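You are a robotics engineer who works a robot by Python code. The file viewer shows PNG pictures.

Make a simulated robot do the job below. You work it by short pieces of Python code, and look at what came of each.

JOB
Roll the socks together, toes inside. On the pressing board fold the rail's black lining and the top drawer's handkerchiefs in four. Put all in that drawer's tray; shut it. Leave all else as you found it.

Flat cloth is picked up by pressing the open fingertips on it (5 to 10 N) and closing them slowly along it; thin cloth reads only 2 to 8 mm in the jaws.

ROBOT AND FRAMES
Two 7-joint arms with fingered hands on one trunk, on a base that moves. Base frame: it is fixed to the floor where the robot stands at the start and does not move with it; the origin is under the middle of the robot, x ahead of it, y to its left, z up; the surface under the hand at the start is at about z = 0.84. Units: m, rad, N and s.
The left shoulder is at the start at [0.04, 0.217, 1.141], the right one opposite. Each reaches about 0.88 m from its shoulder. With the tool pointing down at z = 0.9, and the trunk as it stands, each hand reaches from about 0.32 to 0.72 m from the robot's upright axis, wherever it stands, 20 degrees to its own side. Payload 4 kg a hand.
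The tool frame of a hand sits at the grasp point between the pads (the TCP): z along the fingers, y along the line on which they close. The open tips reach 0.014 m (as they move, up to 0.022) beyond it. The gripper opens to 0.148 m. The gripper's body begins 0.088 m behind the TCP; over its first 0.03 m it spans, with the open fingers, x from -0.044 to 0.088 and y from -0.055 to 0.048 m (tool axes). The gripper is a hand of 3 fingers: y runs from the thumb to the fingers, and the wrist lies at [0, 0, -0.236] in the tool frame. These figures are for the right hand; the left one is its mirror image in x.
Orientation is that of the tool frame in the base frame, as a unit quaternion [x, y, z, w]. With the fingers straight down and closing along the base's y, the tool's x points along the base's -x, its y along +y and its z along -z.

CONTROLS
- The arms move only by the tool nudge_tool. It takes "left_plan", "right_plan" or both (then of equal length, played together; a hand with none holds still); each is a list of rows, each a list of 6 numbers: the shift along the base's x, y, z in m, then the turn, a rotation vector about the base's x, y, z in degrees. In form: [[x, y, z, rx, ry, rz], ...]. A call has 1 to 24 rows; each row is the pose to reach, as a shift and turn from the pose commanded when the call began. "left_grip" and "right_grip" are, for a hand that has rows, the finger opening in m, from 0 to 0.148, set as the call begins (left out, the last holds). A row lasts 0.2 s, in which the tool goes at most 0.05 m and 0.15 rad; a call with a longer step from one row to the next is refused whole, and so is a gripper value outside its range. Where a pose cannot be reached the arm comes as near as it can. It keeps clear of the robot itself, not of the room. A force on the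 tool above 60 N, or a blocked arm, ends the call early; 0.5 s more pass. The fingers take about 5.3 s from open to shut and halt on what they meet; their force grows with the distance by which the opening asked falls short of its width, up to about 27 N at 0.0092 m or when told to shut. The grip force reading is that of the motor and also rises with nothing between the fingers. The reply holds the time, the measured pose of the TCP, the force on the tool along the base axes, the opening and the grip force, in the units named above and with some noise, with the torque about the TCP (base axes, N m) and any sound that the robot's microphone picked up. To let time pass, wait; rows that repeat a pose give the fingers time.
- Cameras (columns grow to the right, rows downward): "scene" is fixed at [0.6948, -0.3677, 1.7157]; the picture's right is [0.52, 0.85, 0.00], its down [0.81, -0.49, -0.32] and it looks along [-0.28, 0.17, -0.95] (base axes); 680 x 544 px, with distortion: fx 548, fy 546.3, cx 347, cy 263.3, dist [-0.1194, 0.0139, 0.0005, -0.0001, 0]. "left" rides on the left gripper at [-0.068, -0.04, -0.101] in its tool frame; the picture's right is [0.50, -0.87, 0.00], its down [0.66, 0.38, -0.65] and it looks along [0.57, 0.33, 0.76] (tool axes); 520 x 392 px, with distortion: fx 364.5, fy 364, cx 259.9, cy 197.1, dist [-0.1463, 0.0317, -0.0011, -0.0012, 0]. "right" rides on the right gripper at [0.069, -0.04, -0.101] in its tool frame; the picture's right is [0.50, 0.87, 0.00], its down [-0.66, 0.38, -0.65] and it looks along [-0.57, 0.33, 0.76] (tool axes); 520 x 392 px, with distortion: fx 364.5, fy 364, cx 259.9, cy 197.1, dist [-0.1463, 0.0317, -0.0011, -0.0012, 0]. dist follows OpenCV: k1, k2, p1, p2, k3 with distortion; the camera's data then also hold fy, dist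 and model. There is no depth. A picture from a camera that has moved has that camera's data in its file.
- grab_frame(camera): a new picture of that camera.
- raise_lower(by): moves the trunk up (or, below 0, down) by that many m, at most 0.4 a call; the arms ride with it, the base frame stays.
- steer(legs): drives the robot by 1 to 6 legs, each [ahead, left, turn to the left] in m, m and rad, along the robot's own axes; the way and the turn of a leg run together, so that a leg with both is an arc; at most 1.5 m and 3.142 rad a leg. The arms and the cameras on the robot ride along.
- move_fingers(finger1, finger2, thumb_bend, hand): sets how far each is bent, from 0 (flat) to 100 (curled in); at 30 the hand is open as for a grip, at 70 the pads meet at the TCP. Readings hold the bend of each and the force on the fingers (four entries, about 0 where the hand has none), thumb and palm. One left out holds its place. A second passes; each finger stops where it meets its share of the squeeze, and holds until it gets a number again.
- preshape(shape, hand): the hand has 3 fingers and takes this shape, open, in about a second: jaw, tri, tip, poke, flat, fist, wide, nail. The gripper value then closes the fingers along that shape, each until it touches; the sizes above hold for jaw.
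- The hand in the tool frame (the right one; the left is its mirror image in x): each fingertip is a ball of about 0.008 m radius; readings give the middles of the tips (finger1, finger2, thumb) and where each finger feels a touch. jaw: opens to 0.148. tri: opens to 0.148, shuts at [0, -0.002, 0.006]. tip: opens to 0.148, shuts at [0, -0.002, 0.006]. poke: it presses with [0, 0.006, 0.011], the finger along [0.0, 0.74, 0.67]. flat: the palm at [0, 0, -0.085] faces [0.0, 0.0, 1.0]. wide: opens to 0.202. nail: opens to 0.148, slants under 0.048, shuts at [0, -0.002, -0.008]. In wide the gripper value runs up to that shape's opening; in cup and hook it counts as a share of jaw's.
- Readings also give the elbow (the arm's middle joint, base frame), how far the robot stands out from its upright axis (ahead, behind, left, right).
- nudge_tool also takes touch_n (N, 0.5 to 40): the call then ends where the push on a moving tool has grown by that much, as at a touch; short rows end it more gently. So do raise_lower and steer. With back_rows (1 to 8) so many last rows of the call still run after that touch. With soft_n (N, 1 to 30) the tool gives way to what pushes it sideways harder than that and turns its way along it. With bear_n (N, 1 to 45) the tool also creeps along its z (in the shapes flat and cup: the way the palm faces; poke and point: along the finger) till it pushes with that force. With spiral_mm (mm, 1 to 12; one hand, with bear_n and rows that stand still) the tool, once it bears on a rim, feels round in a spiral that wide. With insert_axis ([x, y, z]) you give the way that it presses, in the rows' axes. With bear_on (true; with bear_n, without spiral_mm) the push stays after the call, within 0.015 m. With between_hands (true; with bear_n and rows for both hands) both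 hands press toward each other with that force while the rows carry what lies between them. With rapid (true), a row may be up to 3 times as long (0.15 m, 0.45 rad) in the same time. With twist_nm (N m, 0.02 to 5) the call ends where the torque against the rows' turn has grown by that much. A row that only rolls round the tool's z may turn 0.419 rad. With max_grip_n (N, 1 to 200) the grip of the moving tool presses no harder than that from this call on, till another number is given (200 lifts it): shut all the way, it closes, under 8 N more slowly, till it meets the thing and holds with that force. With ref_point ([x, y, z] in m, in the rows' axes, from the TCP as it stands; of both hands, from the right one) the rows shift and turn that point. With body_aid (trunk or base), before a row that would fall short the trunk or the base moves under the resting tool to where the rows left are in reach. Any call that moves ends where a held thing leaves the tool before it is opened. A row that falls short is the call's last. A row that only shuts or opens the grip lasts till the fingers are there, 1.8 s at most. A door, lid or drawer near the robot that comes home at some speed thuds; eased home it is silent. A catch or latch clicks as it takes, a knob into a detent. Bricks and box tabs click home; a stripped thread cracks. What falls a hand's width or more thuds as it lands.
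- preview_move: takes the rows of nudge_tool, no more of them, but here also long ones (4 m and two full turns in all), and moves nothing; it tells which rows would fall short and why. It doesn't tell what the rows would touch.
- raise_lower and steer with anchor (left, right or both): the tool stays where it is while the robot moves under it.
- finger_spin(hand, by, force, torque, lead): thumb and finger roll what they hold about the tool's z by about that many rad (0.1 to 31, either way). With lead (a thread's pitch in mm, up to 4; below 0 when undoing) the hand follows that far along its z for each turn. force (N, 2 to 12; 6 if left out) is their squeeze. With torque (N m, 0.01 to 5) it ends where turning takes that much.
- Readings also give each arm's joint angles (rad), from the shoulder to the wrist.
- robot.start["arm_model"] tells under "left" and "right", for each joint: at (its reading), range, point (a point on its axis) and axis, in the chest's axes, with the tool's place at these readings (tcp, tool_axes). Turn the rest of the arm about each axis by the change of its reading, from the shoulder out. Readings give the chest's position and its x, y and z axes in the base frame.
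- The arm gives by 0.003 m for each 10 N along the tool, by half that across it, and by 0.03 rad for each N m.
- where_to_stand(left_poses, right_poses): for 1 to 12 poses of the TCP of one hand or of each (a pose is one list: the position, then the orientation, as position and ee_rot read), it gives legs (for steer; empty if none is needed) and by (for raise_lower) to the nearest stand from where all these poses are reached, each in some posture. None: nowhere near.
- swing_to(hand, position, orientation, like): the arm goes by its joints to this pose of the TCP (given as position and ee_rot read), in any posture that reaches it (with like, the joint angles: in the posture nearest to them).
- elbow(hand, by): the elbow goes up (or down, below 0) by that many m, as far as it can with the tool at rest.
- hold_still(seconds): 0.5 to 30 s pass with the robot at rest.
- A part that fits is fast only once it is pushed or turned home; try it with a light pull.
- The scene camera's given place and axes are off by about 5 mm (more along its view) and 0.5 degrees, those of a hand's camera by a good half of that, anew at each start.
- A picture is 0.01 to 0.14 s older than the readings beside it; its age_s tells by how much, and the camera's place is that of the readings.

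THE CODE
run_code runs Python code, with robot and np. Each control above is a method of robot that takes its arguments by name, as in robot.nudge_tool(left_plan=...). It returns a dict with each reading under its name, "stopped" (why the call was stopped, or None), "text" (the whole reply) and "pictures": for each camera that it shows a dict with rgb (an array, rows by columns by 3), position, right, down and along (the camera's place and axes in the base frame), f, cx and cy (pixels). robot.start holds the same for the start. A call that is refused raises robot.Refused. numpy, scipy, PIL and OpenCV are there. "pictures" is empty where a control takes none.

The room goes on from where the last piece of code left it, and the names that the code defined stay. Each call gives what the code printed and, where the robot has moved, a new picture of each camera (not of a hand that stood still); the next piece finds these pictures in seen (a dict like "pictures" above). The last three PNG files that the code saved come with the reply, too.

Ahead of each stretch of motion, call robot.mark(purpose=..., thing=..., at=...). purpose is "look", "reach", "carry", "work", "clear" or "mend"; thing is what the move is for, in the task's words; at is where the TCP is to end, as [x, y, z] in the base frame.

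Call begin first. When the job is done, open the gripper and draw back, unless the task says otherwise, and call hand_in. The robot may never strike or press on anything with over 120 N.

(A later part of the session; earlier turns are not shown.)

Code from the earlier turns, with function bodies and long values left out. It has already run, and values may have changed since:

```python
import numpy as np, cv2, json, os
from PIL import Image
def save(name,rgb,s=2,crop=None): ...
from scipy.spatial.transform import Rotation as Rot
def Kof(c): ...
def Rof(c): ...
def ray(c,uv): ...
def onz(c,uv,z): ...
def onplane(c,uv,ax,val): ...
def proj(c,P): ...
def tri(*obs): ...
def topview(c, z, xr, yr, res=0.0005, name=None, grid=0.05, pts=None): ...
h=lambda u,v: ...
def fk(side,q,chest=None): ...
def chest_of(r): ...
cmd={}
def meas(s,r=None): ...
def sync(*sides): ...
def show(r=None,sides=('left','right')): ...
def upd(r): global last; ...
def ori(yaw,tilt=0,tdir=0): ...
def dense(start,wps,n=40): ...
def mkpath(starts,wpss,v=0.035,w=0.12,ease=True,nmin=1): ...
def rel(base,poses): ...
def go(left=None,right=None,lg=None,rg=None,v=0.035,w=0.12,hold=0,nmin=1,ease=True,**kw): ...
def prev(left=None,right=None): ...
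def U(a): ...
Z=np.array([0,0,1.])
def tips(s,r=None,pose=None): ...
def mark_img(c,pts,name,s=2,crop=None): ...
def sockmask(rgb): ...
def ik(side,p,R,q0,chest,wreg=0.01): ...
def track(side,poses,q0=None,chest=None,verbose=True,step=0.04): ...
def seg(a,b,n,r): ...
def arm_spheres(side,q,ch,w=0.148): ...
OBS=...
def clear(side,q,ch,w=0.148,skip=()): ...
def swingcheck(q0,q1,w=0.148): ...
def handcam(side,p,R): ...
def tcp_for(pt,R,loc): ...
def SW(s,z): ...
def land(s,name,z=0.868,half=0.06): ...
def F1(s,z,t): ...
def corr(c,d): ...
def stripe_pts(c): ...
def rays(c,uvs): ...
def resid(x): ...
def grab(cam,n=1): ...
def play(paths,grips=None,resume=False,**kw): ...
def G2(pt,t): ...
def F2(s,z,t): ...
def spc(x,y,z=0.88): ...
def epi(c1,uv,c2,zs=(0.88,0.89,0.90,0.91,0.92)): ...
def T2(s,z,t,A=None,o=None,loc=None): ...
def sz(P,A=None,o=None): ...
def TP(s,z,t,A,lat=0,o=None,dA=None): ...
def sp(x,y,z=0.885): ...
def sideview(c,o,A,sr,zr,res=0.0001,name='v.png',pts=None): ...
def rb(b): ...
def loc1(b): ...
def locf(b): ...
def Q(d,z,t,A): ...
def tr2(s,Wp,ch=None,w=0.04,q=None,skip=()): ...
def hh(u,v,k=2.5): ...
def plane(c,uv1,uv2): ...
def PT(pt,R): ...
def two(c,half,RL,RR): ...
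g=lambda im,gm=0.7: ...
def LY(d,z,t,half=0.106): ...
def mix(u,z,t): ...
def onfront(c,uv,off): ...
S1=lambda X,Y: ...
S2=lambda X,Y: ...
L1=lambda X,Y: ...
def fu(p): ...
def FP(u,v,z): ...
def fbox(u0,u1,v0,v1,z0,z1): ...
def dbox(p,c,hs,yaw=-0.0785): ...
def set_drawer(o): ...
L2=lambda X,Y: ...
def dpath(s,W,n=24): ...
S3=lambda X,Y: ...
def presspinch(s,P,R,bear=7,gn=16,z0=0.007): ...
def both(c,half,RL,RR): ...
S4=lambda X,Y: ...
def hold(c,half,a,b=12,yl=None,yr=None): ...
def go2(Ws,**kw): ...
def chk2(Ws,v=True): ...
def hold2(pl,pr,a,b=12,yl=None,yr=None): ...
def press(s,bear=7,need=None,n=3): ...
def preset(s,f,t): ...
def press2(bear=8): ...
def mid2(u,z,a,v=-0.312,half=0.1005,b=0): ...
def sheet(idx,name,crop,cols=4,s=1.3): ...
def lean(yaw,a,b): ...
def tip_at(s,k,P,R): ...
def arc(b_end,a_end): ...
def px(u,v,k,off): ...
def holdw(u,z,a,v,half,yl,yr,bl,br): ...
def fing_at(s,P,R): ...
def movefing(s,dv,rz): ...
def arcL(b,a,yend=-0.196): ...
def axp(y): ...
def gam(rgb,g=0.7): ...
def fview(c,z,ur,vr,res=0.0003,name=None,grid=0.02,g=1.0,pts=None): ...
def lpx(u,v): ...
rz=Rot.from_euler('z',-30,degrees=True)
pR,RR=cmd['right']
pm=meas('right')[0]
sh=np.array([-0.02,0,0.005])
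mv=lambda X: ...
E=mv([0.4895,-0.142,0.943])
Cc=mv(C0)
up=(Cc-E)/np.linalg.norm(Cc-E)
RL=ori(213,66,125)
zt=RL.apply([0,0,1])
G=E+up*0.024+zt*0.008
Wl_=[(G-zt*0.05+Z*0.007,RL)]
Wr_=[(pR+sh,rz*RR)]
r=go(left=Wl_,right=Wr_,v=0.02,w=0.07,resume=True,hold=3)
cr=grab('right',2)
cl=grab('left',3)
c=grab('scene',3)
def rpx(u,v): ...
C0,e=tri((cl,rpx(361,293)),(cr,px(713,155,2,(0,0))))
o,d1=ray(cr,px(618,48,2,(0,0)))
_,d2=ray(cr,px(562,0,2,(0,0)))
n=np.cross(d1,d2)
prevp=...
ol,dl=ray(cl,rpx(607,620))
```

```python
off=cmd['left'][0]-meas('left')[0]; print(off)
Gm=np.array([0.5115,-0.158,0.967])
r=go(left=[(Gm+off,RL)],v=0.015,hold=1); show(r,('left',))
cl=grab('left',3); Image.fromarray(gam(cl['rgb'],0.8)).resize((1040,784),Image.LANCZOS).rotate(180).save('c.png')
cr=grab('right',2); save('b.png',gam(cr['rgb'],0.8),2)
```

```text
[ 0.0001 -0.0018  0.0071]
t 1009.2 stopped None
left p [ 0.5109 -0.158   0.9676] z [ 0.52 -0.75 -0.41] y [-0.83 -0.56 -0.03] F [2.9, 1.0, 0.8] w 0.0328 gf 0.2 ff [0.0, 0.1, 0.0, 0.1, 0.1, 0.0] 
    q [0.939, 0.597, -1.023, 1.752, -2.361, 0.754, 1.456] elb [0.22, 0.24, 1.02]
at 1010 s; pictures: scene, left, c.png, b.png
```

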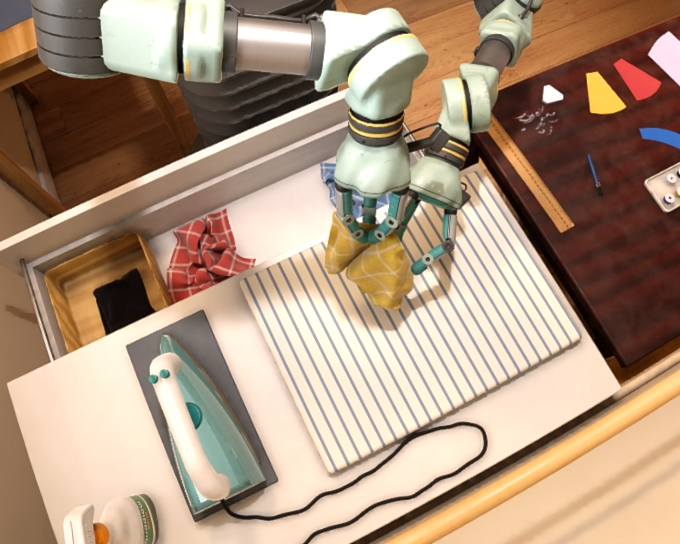

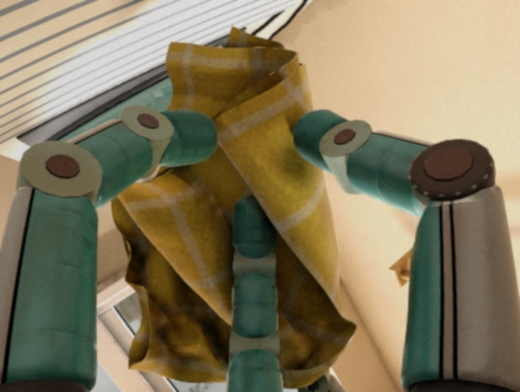

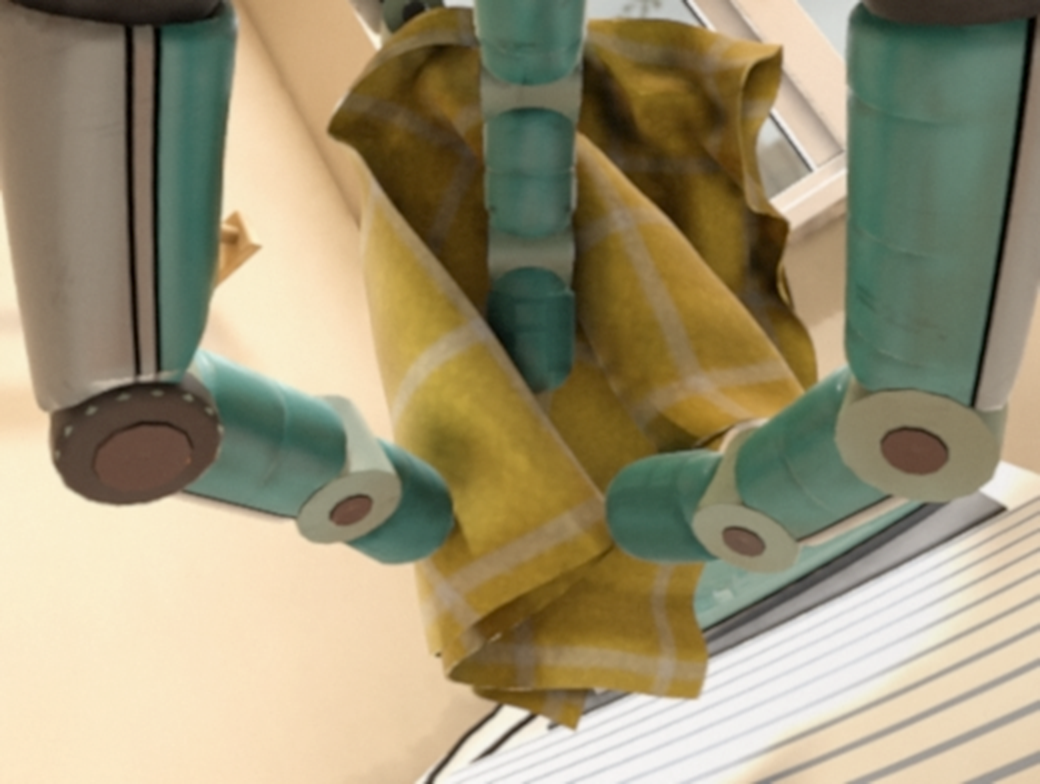

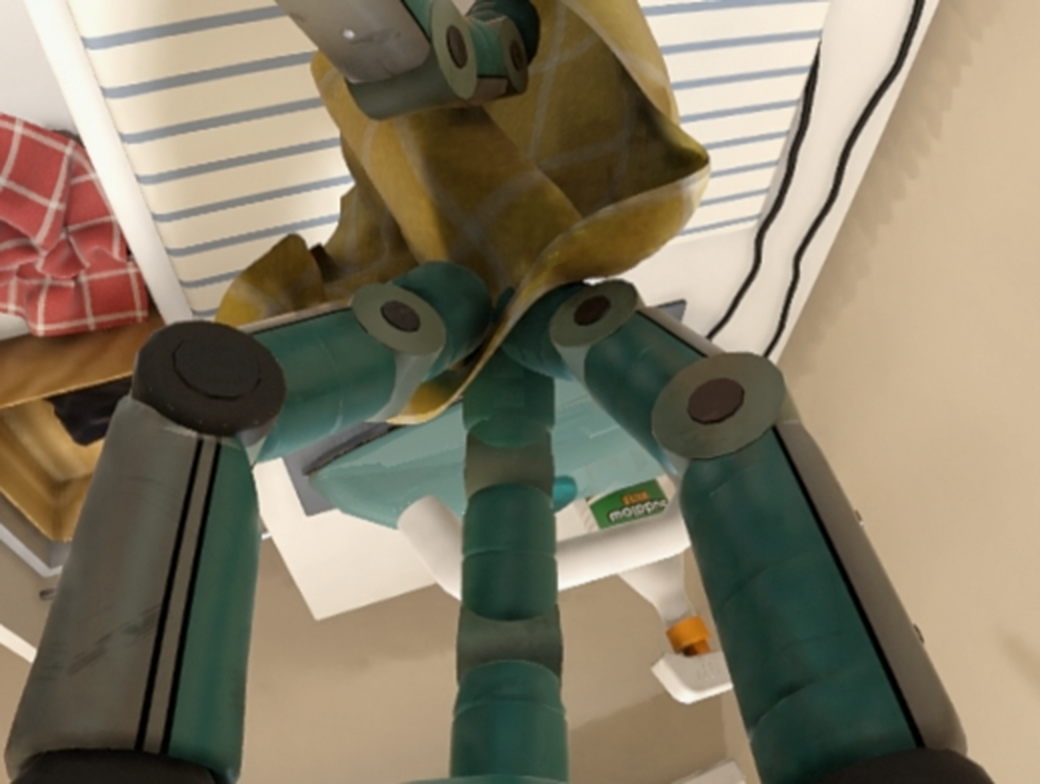

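```python
p,R=cmd['left']
r=go(left=[(p+R.apply([0,0.001,0.003]),R)],lg=0,hold=8,max_grip_n=15); show(r,('left',))
cl=grab('left',3); Image.fromarray(gam(cl['rgb'],0.8)).resize((1040,784),Image.LANCZOS).rotate(180).save('c.png')
cr=grab('right',2); save('b.png',gam(cr['rgb'],0.8),2)
```

```text
t 1012.3 stopped None
left p [ 0.5117 -0.1607  0.9663] z [ 0.52 -0.75 -0.41] y [-0.83 -0.56 -0.03] F [2.3, 0.8, 0.5] w 0.0 gf 15.0 ff [0.1, 0.1, 0.1, 0.0, 0.0, 0.0] 
    q [0.937, 0.588, -1.023, 1.745, -2.367, 0.754, 1.457] elb [0.221, 0.237, 1.019]
at 1012 s; pictures: scene, left, c.png, b.png
```

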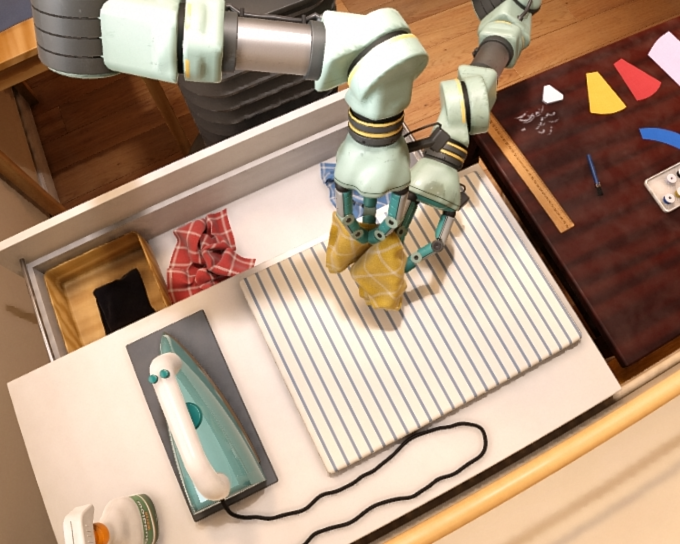

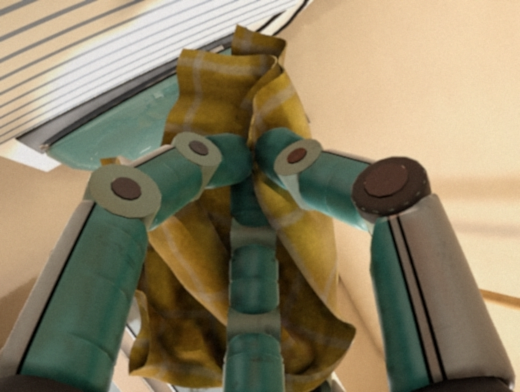

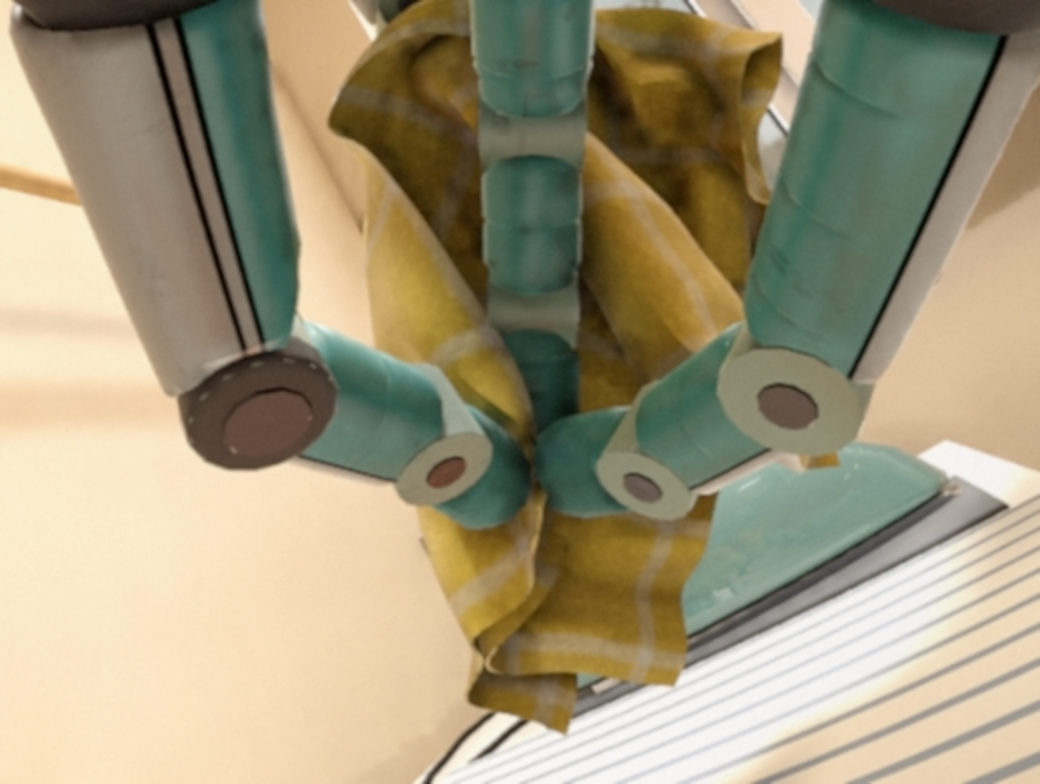

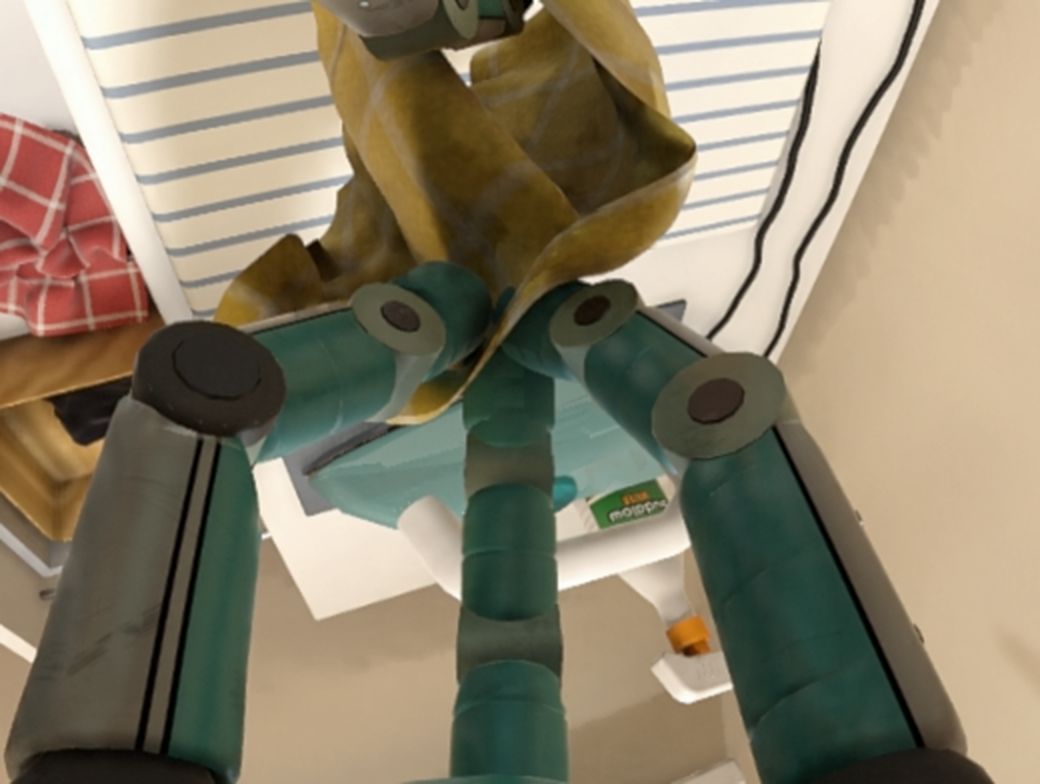

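```python
print(OBS)
def st2(u,z,a,vl,sp,bl=8,br=12):
    return (FP(u,vl,z),lean(175.5,a,bl)),(FP(u,vl-sp,z),lean(-364.5,a,-br))
Wsp=[((np.array([0.515,-0.105,0.985]),ori(198,45,122)),(np.array([0.488,-0.2,1.05]),lean(-382,20,3))),
     ((np.array([0.512,-0.03,1.012]),ori(183,25,135)),(np.array([0.497,-0.165,1.035]),lean(-370,18,-7))),
     st2(0.135,1.025,18,-0.04,0.14)]
Wld=[st2(u,z,a,-0.028,0.14) for u,z,a in [(0.135,0.992,17),(0.112,0.977,15),(0.082,0.962,13),(0.052,0.938,10),(0.028,0.91,7),(0.012,0.889,4),(0.008,0.881,2)]]
print(chk2(Wsp+Wld))
```

```text
{'handle': ([0.565, -0.541, 0.92], [0.105, 0.022, 0.075]), 'iron': ([0.535, -0.538, 0.88], [0.14, 0.062, 0.04]), 'bottle': ([0.645, -0.7, 0.97], [0.06, 0.045, 0.125]), 'wall': ([0.0, -1.39, 1.2], [2, 0.5, 1.3]), 'top': ([np.float64(0.5961020823246811), np.float64(-0.3651630161967122), np.float64(0.828)], [0.23, 0.4485, 0.013000000000000012]), 'board': ([np.float64(0.5657787859270704), np.float64(-0.16416426571407203), np.float64(0.851)], [0.16799999999999998, 0.22949999999999998, 0.010000000000000009]), 'rail': ([0.783, -0.25, 1.312], [0.022, 0.5, 0.018]), 'back': ([1.35, 0, 1.3], [0.5, 2, 1.3]), 'bench': ([-0.7, -0.58, 0.4], [0.33, 0.29, 0.38]), 'side': ([0.55, 0.7, 0.37], [0.32, 0.51, 0.38]), 'body': ([np.float64(0.6059535670184205), np.float64(-0.36744298315459034), np.float64(0.3)], [0.22, 0.44, 0.3]), 'panel': ([np.float64(0.09599112126606169), np.float64(-0.3278096143566642), np.float64(0.7044999999999999)], [0.00849999999999998, 0.4345, 0.10949999999999999]), 'dfront': ([np.float64(0.110446422605192), np.float64(-0.328947271244718), np.float64(0.669)], [0.006000000000000005, 0.40449999999999997, 0.059]), 'dleft': ([np.float64(0.276794670973577), np.float64(0.05769307877681051), np.float64(0.6839999999999999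)], [0.14150000000000001, 0.006000000000000002, 0.07400000000000001]), 'dright': ([np.float64(0.21426277167848462), np.float64(-0.7368500362084924), np.float64(0.6839999999999999)], [0.14150000000000001, 0.006000000000000005, 0.07400000000000001]), 'dfloor': ([np.float64(0.24552872132603082), np.float64(-0.339578478715841), np.float64(0.6185)], [0.14150000000000001, 0.40449999999999997, 0.008500000000000008]), 'trayL': ([np.float64(0.2673620417497748), np.float64(-0.5273704011174025), np.float64(0.667)], [0.156, 0.0040000000000000036, 0.03999999999999998]), 'trayR': ([np.float64(0.25190559989138933), np.float64(-0.7237631158628288), np.float64(0.667)], [0.156, 0.0040000000000000036, 0.03999999999999998]), 'trayF': ([np.float64(0.10818084518887444), np.float64(-0.6126440586057501), np.float64(0.667)], [0.0040000000000000036, 0.10149999999999998, 0.03999999999999998]), 'trayB': ([np.float64(0.4112437146437453), np.float64(-0.636495623707015), np.float64(0.667)], [0.003999999999999997, 0.10149999999999998, 0.03999999999999998])}
[ 0.52 -0.1   0.98] err 0.000 0.0 q [ 1.27  0.65 -1.22  1.64 -2.11  1.13  1.02] elb [0.26 0.25 1.11] wr [0.43 0.04 1.15]
       [('top', 0.125), ('dleft', 0.242), ('panel', 0.271)]
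[ 0.51 -0.03  1.01] err 0.000 0.0 q [ 1.57  0.66 -1.46  1.57 -2.1   1.49  0.62] elb [0.27 0.26 1.2 ] wr [0.44 0.04 1.23]
       [('top', 0.153), ('dleft', 0.261), ('rail', 0.263)]
[0.53 0.05 1.02] err 0.000 0.0 q [ 1.67  0.71 -1.57  1.46 -2.09  1.58  0.29] elb [0.25 0.27 1.22] wr [0.46 0.09 1.25]
       [('top', 0.167), ('rail', 0.241), ('dleft', 0.274)]
[0.53 0.06 0.99] err 0.000 0.0 q [ 1.61  0.73 -1.57  1.44 -2.09  1.53  0.28] elb [0.25 0.28 1.21] wr [0.47 0.1  1.22]
       [('top', 0.134), ('rail', 0.244), ('dleft', 0.245)]
[0.51 0.06 0.98] err 0.000 0.0 q [ 1.59  0.76 -1.58  1.52 -2.09  1.54  0.32] elb [0.25 0.29 1.2 ] wr [0.45 0.1  1.2 ]
       [('top', 0.119), ('dleft', 0.222), ('side', 0.242)]
[0.48 0.07 0.96] err 0.000 0.0 q [ 1.57  0.81 -1.59  1.63 -2.1   1.55  0.38] elb [0.24 0.3  1.19] wr [0.43 0.1  1.19]
       [('top', 0.104), ('dleft', 0.198), ('side', 0.229)]
[0.45 0.07 0.94] err 0.000 0.0 q [ 1.54  0.85 -1.6   1.71 -2.1   1.55  0.42] elb [0.23 0.31 1.18] wr [0.41 0.1  1.17]
       [('top', 0.08), ('dleft', 0.168), ('side', 0.209)]
[0.43 0.07 0.91] err 0.000 0.0 q [ 1.49  0.87 -1.61  1.76 -2.1   1.54  0.45] elb [0.22 0.32 1.17] wr [0.4  0.1  1.14]
       [('top', 0.053), ('dleft', 0.138), ('side', 0.186)]
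[0.41 0.07 0.89] err 0.000 0.0 q [ 1.45  0.87 -1.63  1.76 -2.09  1.53  0.45] elb [0.22 0.32 1.16] wr [0.4  0.11 1.12]
       [('top', 0.032), ('dleft', 0.117), ('side', 0.17)]
[0.41 0.07 0.88] err 0.000 0.0 q [ 1.44  0.86 -1.64  1.74 -2.07  1.54  0.43] elb [0.22 0.31 1.16] wr [0.4  0.1  1.11]
       [('top', 0.024), ('dleft', 0.109), ('side', 0.165)]
[ 0.49 -0.2   1.05] err 0.000 0.0 q [ 1.9   0.17 -1.85  1.4   2.05 -1.59  2.  ] elb [ 0.25 -0.41  1.3 ] wr [ 0.41 -0.18  1.27]
       [('top', 0.192), ('rail', 0.272), ('iron', 0.274)]
[ 0.5  -0.16  1.03] err 0.000 0.0 q [ 1.79  0.18 -1.74  1.35  2.   -1.5   1.72] elb [ 0.26 -0.42  1.27] wr [ 0.42 -0.19  1.26]
       [('top', 0.177), ('rail', 0.259), ('handle', 0.274)]
[ 0.52 -0.09  1.02] err 0.000 0.0 q [ 1.72 -0.   -1.67  1.09  1.98 -1.44  1.53] elb [ 0.27 -0.35  1.24] wr [ 0.45 -0.13  1.24]
       [('top', 0.167), ('rail', 0.242), ('handle', 0.273)]
[ 0.52 -0.08  0.99] err 0.000 0.0 q [ 1.66 -0.04 -1.68  1.04  1.94 -1.41  1.51] elb [ 0.27 -0.34  1.22] wr [ 0.45 -0.12  1.21]
       [('top', 0.134), ('rail', 0.244), ('handle', 0.264)]
[ 0.5  -0.08  0.98] err 0.000 0.0 q [ 1.65 -0.01 -1.7   1.14  1.94 -1.4   1.57] elb [ 0.27 -0.35  1.22] wr [ 0.44 -0.12  1.2 ]
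       [('top', 0.119), ('dleft', 0.244), ('handle', 0.256)]
[ 0.47 -0.07  0.96] err 0.000 0.0 q [ 1.65  0.02 -1.73  1.26  1.93 -1.39  1.66] elb [ 0.27 -0.36  1.22] wr [ 0.41 -0.12  1.19]
       [('top', 0.104), ('dleft', 0.222), ('handle', 0.249)]
[ 0.44 -0.07  0.94] err 0.000 0.0 q [ 1.62  0.04 -1.75  1.35  1.93 -1.37  1.72] elb [ 0.27 -0.36  1.21] wr [ 0.4  -0.12  1.16]
       [('top', 0.081), ('dleft', 0.197), ('handle', 0.239)]
[ 0.42 -0.07  0.91] err 0.000 0.0 q [ 1.58  0.04 -1.77  1.4   1.92 -1.35  1.75] elb [ 0.27 -0.37  1.19] wr [ 0.38 -0.12  1.14]
       [('top', 0.053), ('dleft', 0.171), ('handle', 0.227)]
[ 0.4  -0.07  0.89] err 0.000 0.0 q [ 1.55  0.04 -1.78  1.4   1.93 -1.34  1.75] elb [ 0.27 -0.37  1.18] wr [ 0.38 -0.12  1.12]
       [('top', 0.032), ('dleft', 0.154), ('handle', 0.219)]
[ 0.4  -0.07  0.88] err 0.000 0.0 q [ 1.53  0.04 -1.78  1.38  1.96 -1.35  1.72] elb [ 0.27 -0.37  1.17] wr [ 0.38 -0.12  1.11]
       [('top', 0.024), ('dleft', 0.148), ('handle', 0.216)]
every row is in reach
left fingertips at the last pose, as now bent (base frame): [[0.402, 0.078, 0.866], [0.402, 0.066, 0.868], [0.416, 0.072, 0.867]]
right fingertips at the last pose, as now bent (base frame): [[0.4, -0.062, 0.872], [0.4, -0.072, 0.87], [0.384, -0.066, 0.871]]
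True
at 1012 s; pictures: scene
```

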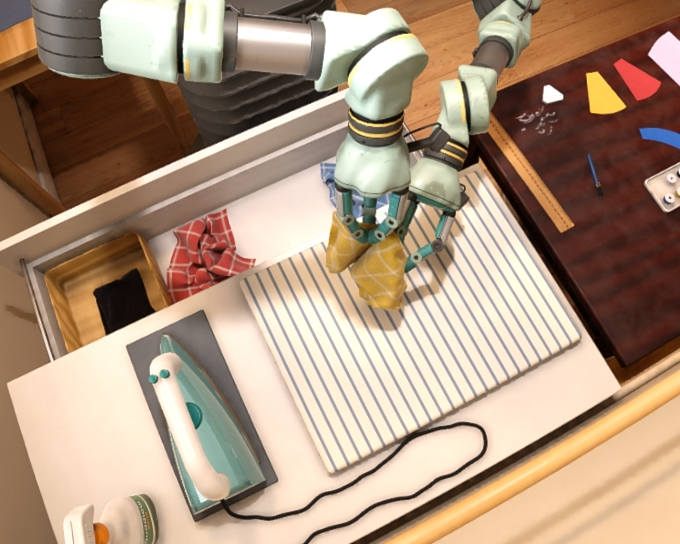

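```python
robot.mark(purpose='mend',thing='yellow handkerchief',at=list(Wsp[-1][0][0]))
r=go2(Wsp,v=0.022,w=0.1); show(r)
cl=grab('left',2); save('c.png',gam(cl['rgb'],0.8),2)
cr=grab('right',2); save('b.png',gam(cr['rgb'],0.8),2)
c=grab('scene',3); save('a.png',c['rgb'],4,(330,130,570,370))
```

```text
t 1015.9 stopped None
left p [0.533  0.0513 1.018 ] z [ 0.29 -0.16 -0.94] y [-0.95  0.05 -0.3 ] F [1.5, -0.2, -0.2] w 0.0 gf 14.6 ff [0.1, 0.0, 0.0, 0.0, 0.0, 0.0] 
    q [1.686, 0.724, -1.597, 1.48, -2.065, 1.557, 0.312] elb [0.25, 0.273, 1.226]
right p [ 0.5232 -0.0899  1.0226] z [ 0.32  0.18 -0.93] y [ 0.94 -0.11  0.31] F [0.4, -0.9, 1.2] w 0.0 gf 14.0 ff [0.0, 0.1, 0.0, 0.1, 0.1, 0.1] 
    q [1.719, 0.005, -1.665, 1.115, 1.962, -1.447, 1.557] elb [0.27, -0.355, 1.245]
at 1020 s; pictures: scene, right, left, c.png, b.png, a.png
```

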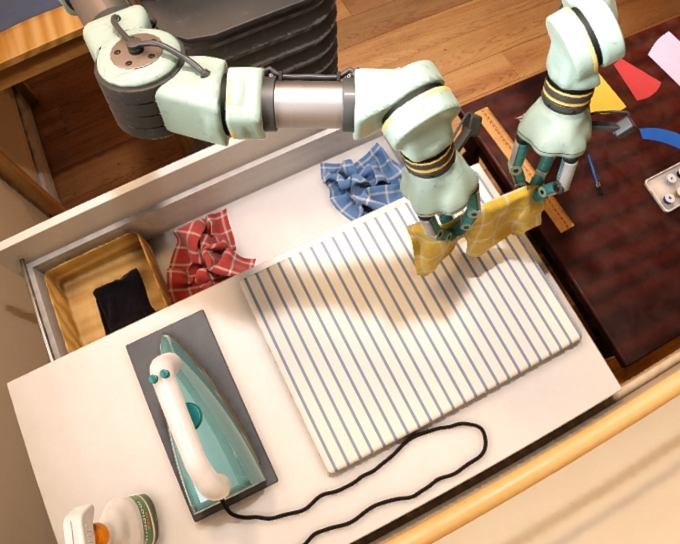

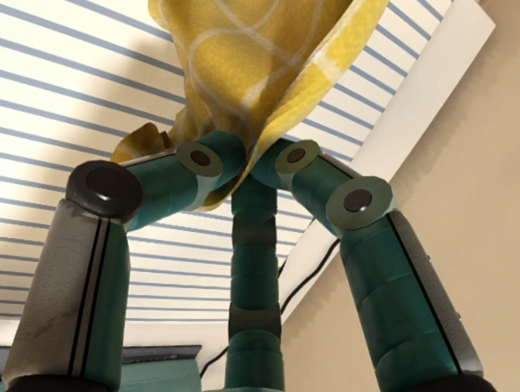

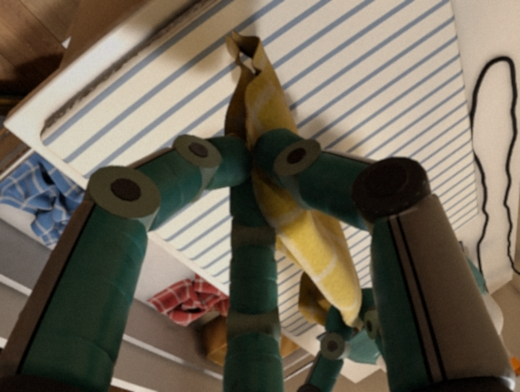

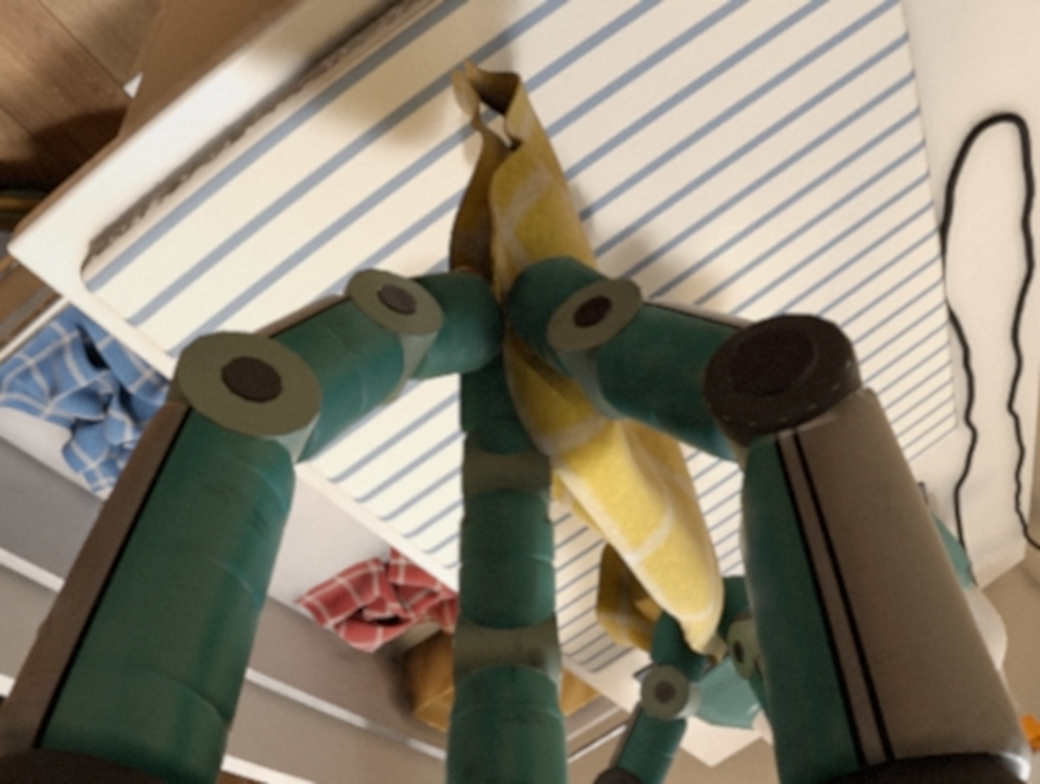

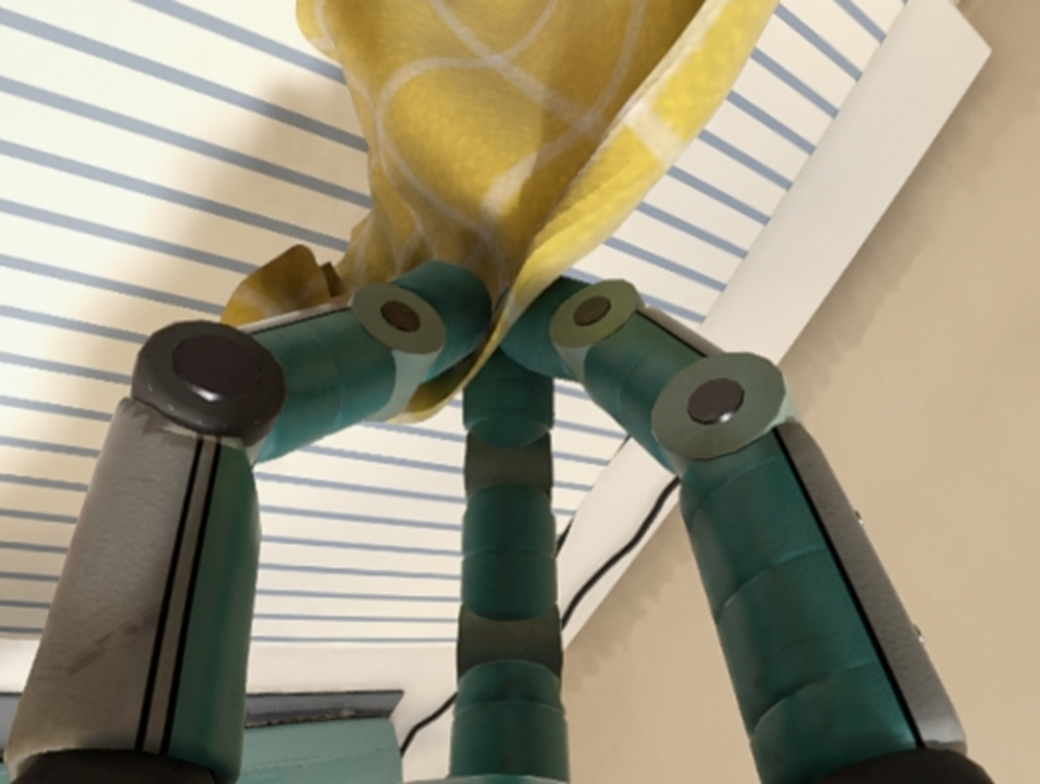

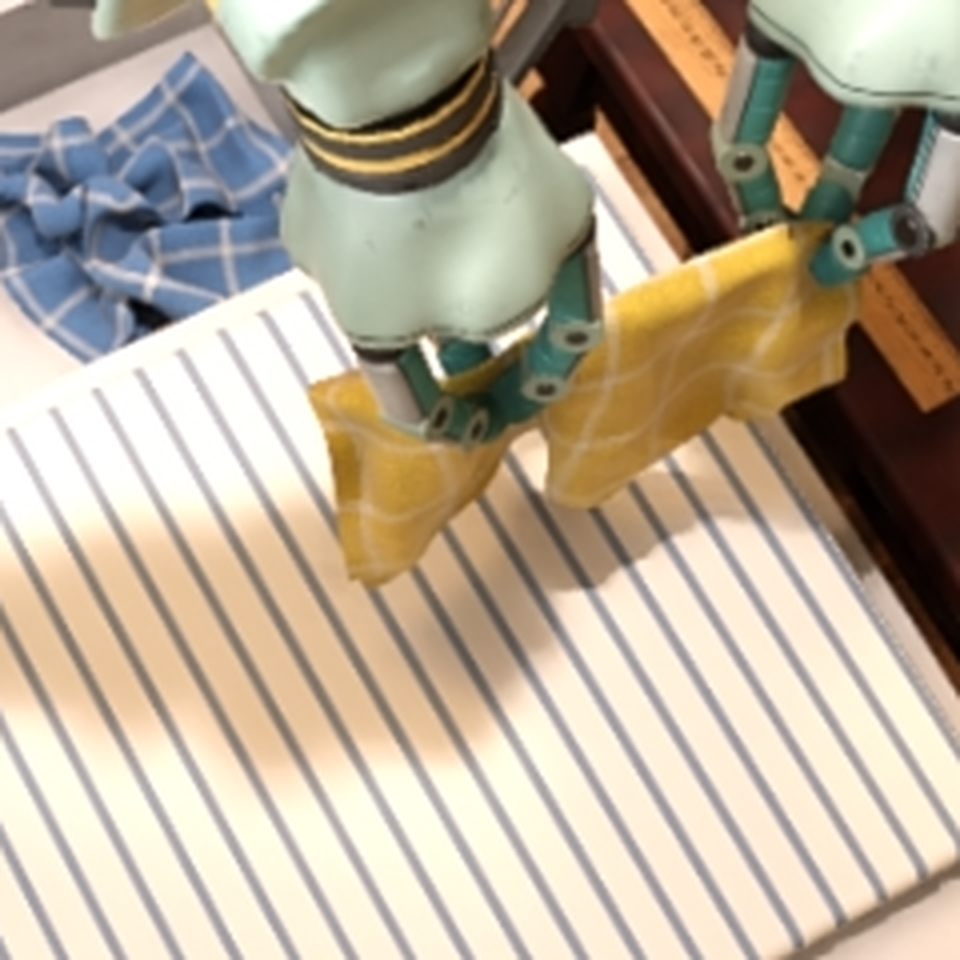

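```python
Wld=[st2(u,z,a,-0.028,0.143,6,10) for u,z,a in [(0.165,1.008,21),(0.165,0.988,21),(0.14,0.974,21),(0.105,0.958,22),(0.065,0.934,24),(0.034,0.906,27),(0.016,0.889,29)]]
ok=chk2(Wld,False)
if ok:
    robot.mark(purpose='mend',thing='yellow handkerchief',at=list(Wld[-1][0][0]))
    r=go2(Wld,v=0.02,w=0.1); show(r)
    cl=grab('left',2); save('c.png',gam(cl['rgb'],0.9),2)
    cr=grab('right',2); save('b.png',gam(cr['rgb'],0.9),2)
    c=grab('scene',3); fview(c,0.865,(-0.04,0.18),(-0.30,0.03),res=0.00035,name='a.png')
```

```text
every row is in reach
left fingertips at the last pose, as now bent (base frame): [[0.414, 0.077, 0.872], [0.414, 0.066, 0.874], [0.426, 0.071, 0.88]]
right fingertips at the last pose, as now bent (base frame): [[0.411, -0.066, 0.882], [0.411, -0.076, 0.88], [0.397, -0.069, 0.874]]
t 1024.7 stopped None
left p [0.4144 0.0724 0.8824] z [ 0.47 -0.14 -0.87] y [-0.88  0.04 -0.48] F [1.9, 0.2, 1.0] w 0.0 gf 15.1 ff [0.0, 0.0, 0.0, 0.1, 0.1, 0.0] 
    q [1.37, 1.002, -1.676, 2.129, -2.648, 1.33, 0.927] elb [0.181, 0.351, 1.146]
right p [ 0.4049 -0.0717  0.8869] z [ 0.49  0.14 -0.86] y [ 0.87 -0.11  0.48] F [1.5, -0.2, 2.3] w 0.0 gf 14.0 ff [0.0, 0.1, 0.0, 0.1, 0.1, 0.0] 
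    q [1.595, 0.028, -1.934, 1.751, 1.337, -1.379, 2.339] elb [0.273, -0.366, 1.191]
at 1025 s; pictures: scene, right, left, c.png, b.png, a.png
```

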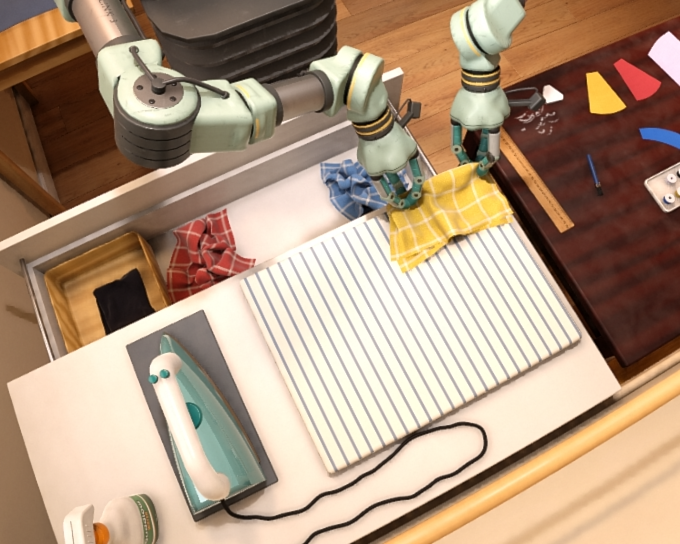

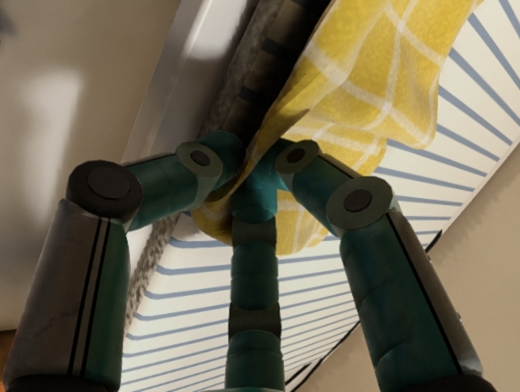

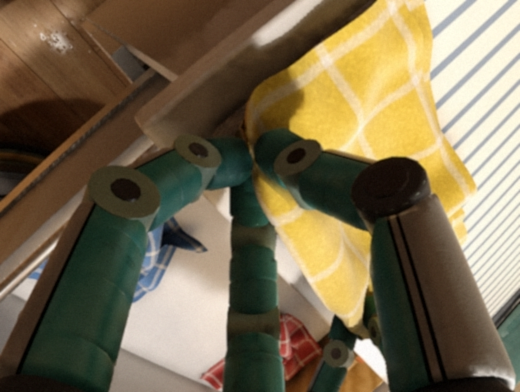

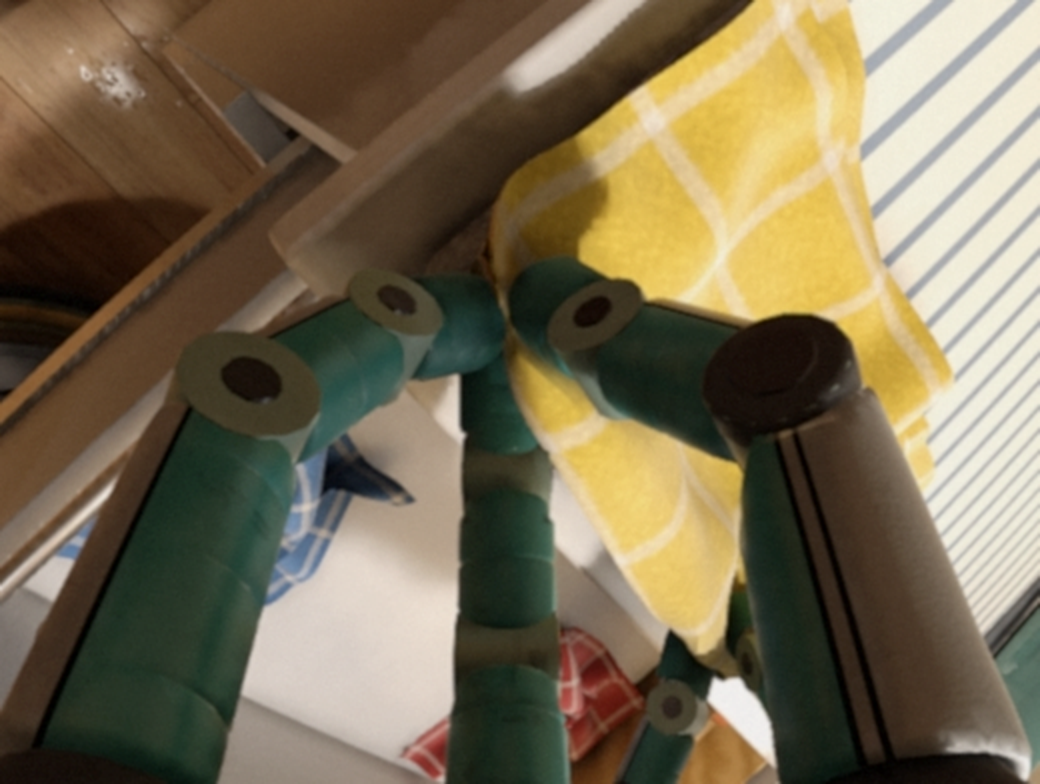

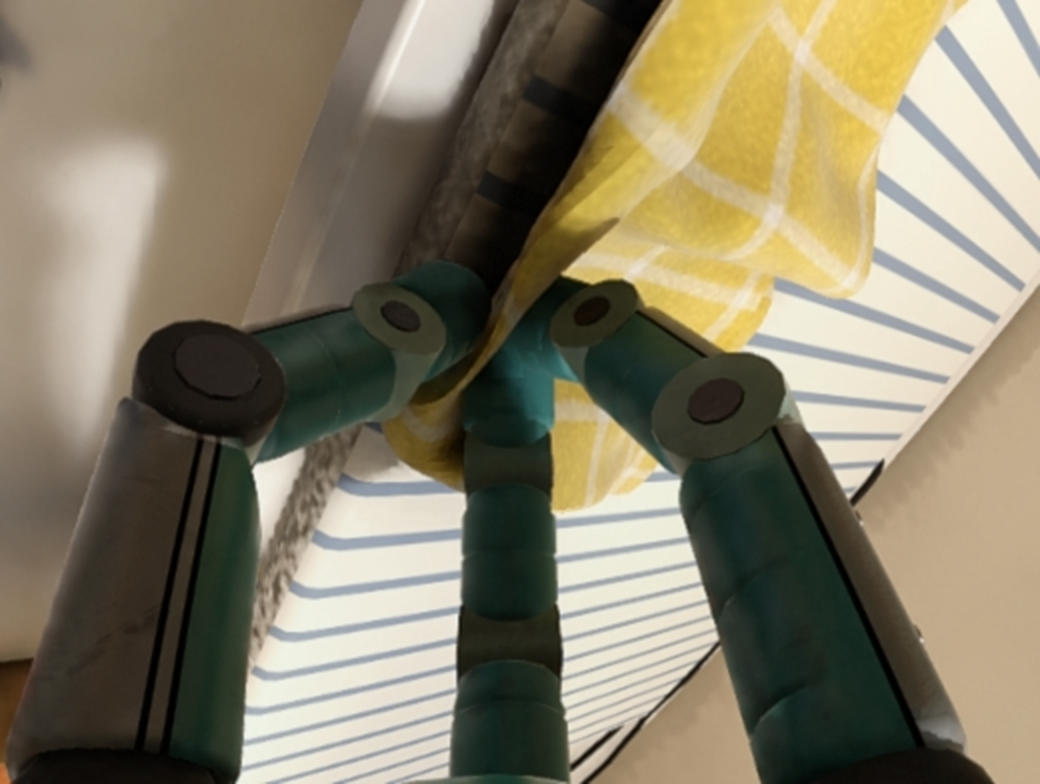

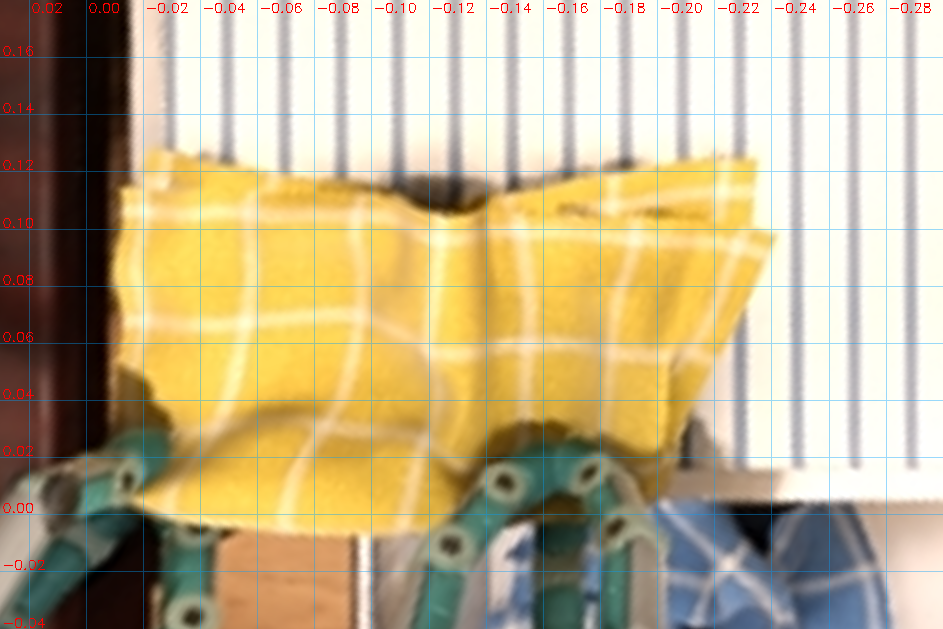

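```python
Wf=[((FP(0.008,-0.020,0.885),lean(175.5,30,4)),(FP(0.010,-0.172,0.880),lean(-364.5,31,-8)))]
r=go2(Wf,v=0.01); show(r)
robot.mark(purpose='clear',thing='yellow handkerchief',at=list(FP(-0.04,-0.02,0.90)))
r=go(left=[cmd['left']],right=[cmd['right']],lg=0.024,rg=0.024,hold=2,resume=True)
cl=grab('left',2); save('c.png',gam(cl['rgb'],0.9),2)
cr=grab('right',2); save('b.png',gam(cr['rgb'],0.9),2)
c=grab('scene',3); fview(c,0.865,(-0.04,0.18),(-0.30,0.03),res=0.00035,name='a.png')
print(tips('left'),tips('right'))
```

```text
t 1025.8 stopped None
left p [0.408  0.0804 0.8785] z [ 0.49 -0.1  -0.87] y [-0.87  0.05 -0.5 ] F [1.8, -3.5, 1.4] w 0.0 gf 15.0 ff [0.0, 0.0, 0.0, 0.0, 0.0, 0.0] 
    q [1.363, 1.012, -1.695, 2.164, -2.723, 1.37, 0.948] elb [0.178, 0.353, 1.144]
right p [ 0.4    -0.0718  0.8792] z [ 0.53  0.1  -0.84] y [ 0.85 -0.11  0.52] F [2.1, 2.0, 5.5] w 0.0 gf 14.7 ff [0.0, 0.0, 0.0, 0.0, 0.0, 0.0] 
    q [1.59, -0.005, -1.965, 1.763, 1.312, -1.438, 2.421] elb [0.273, -0.354, 1.189]
[[0.404  0.0988 0.8667]
 [0.4008 0.0629 0.8691]
 [0.4272 0.0792 0.882 ]] [[ 0.4126 -0.0553  0.8814]
 [ 0.4109 -0.0907  0.8768]
 [ 0.386  -0.0697  0.863 ]]
at 1028 s; pictures: scene, right, left, c.png, b.png, a.png
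```

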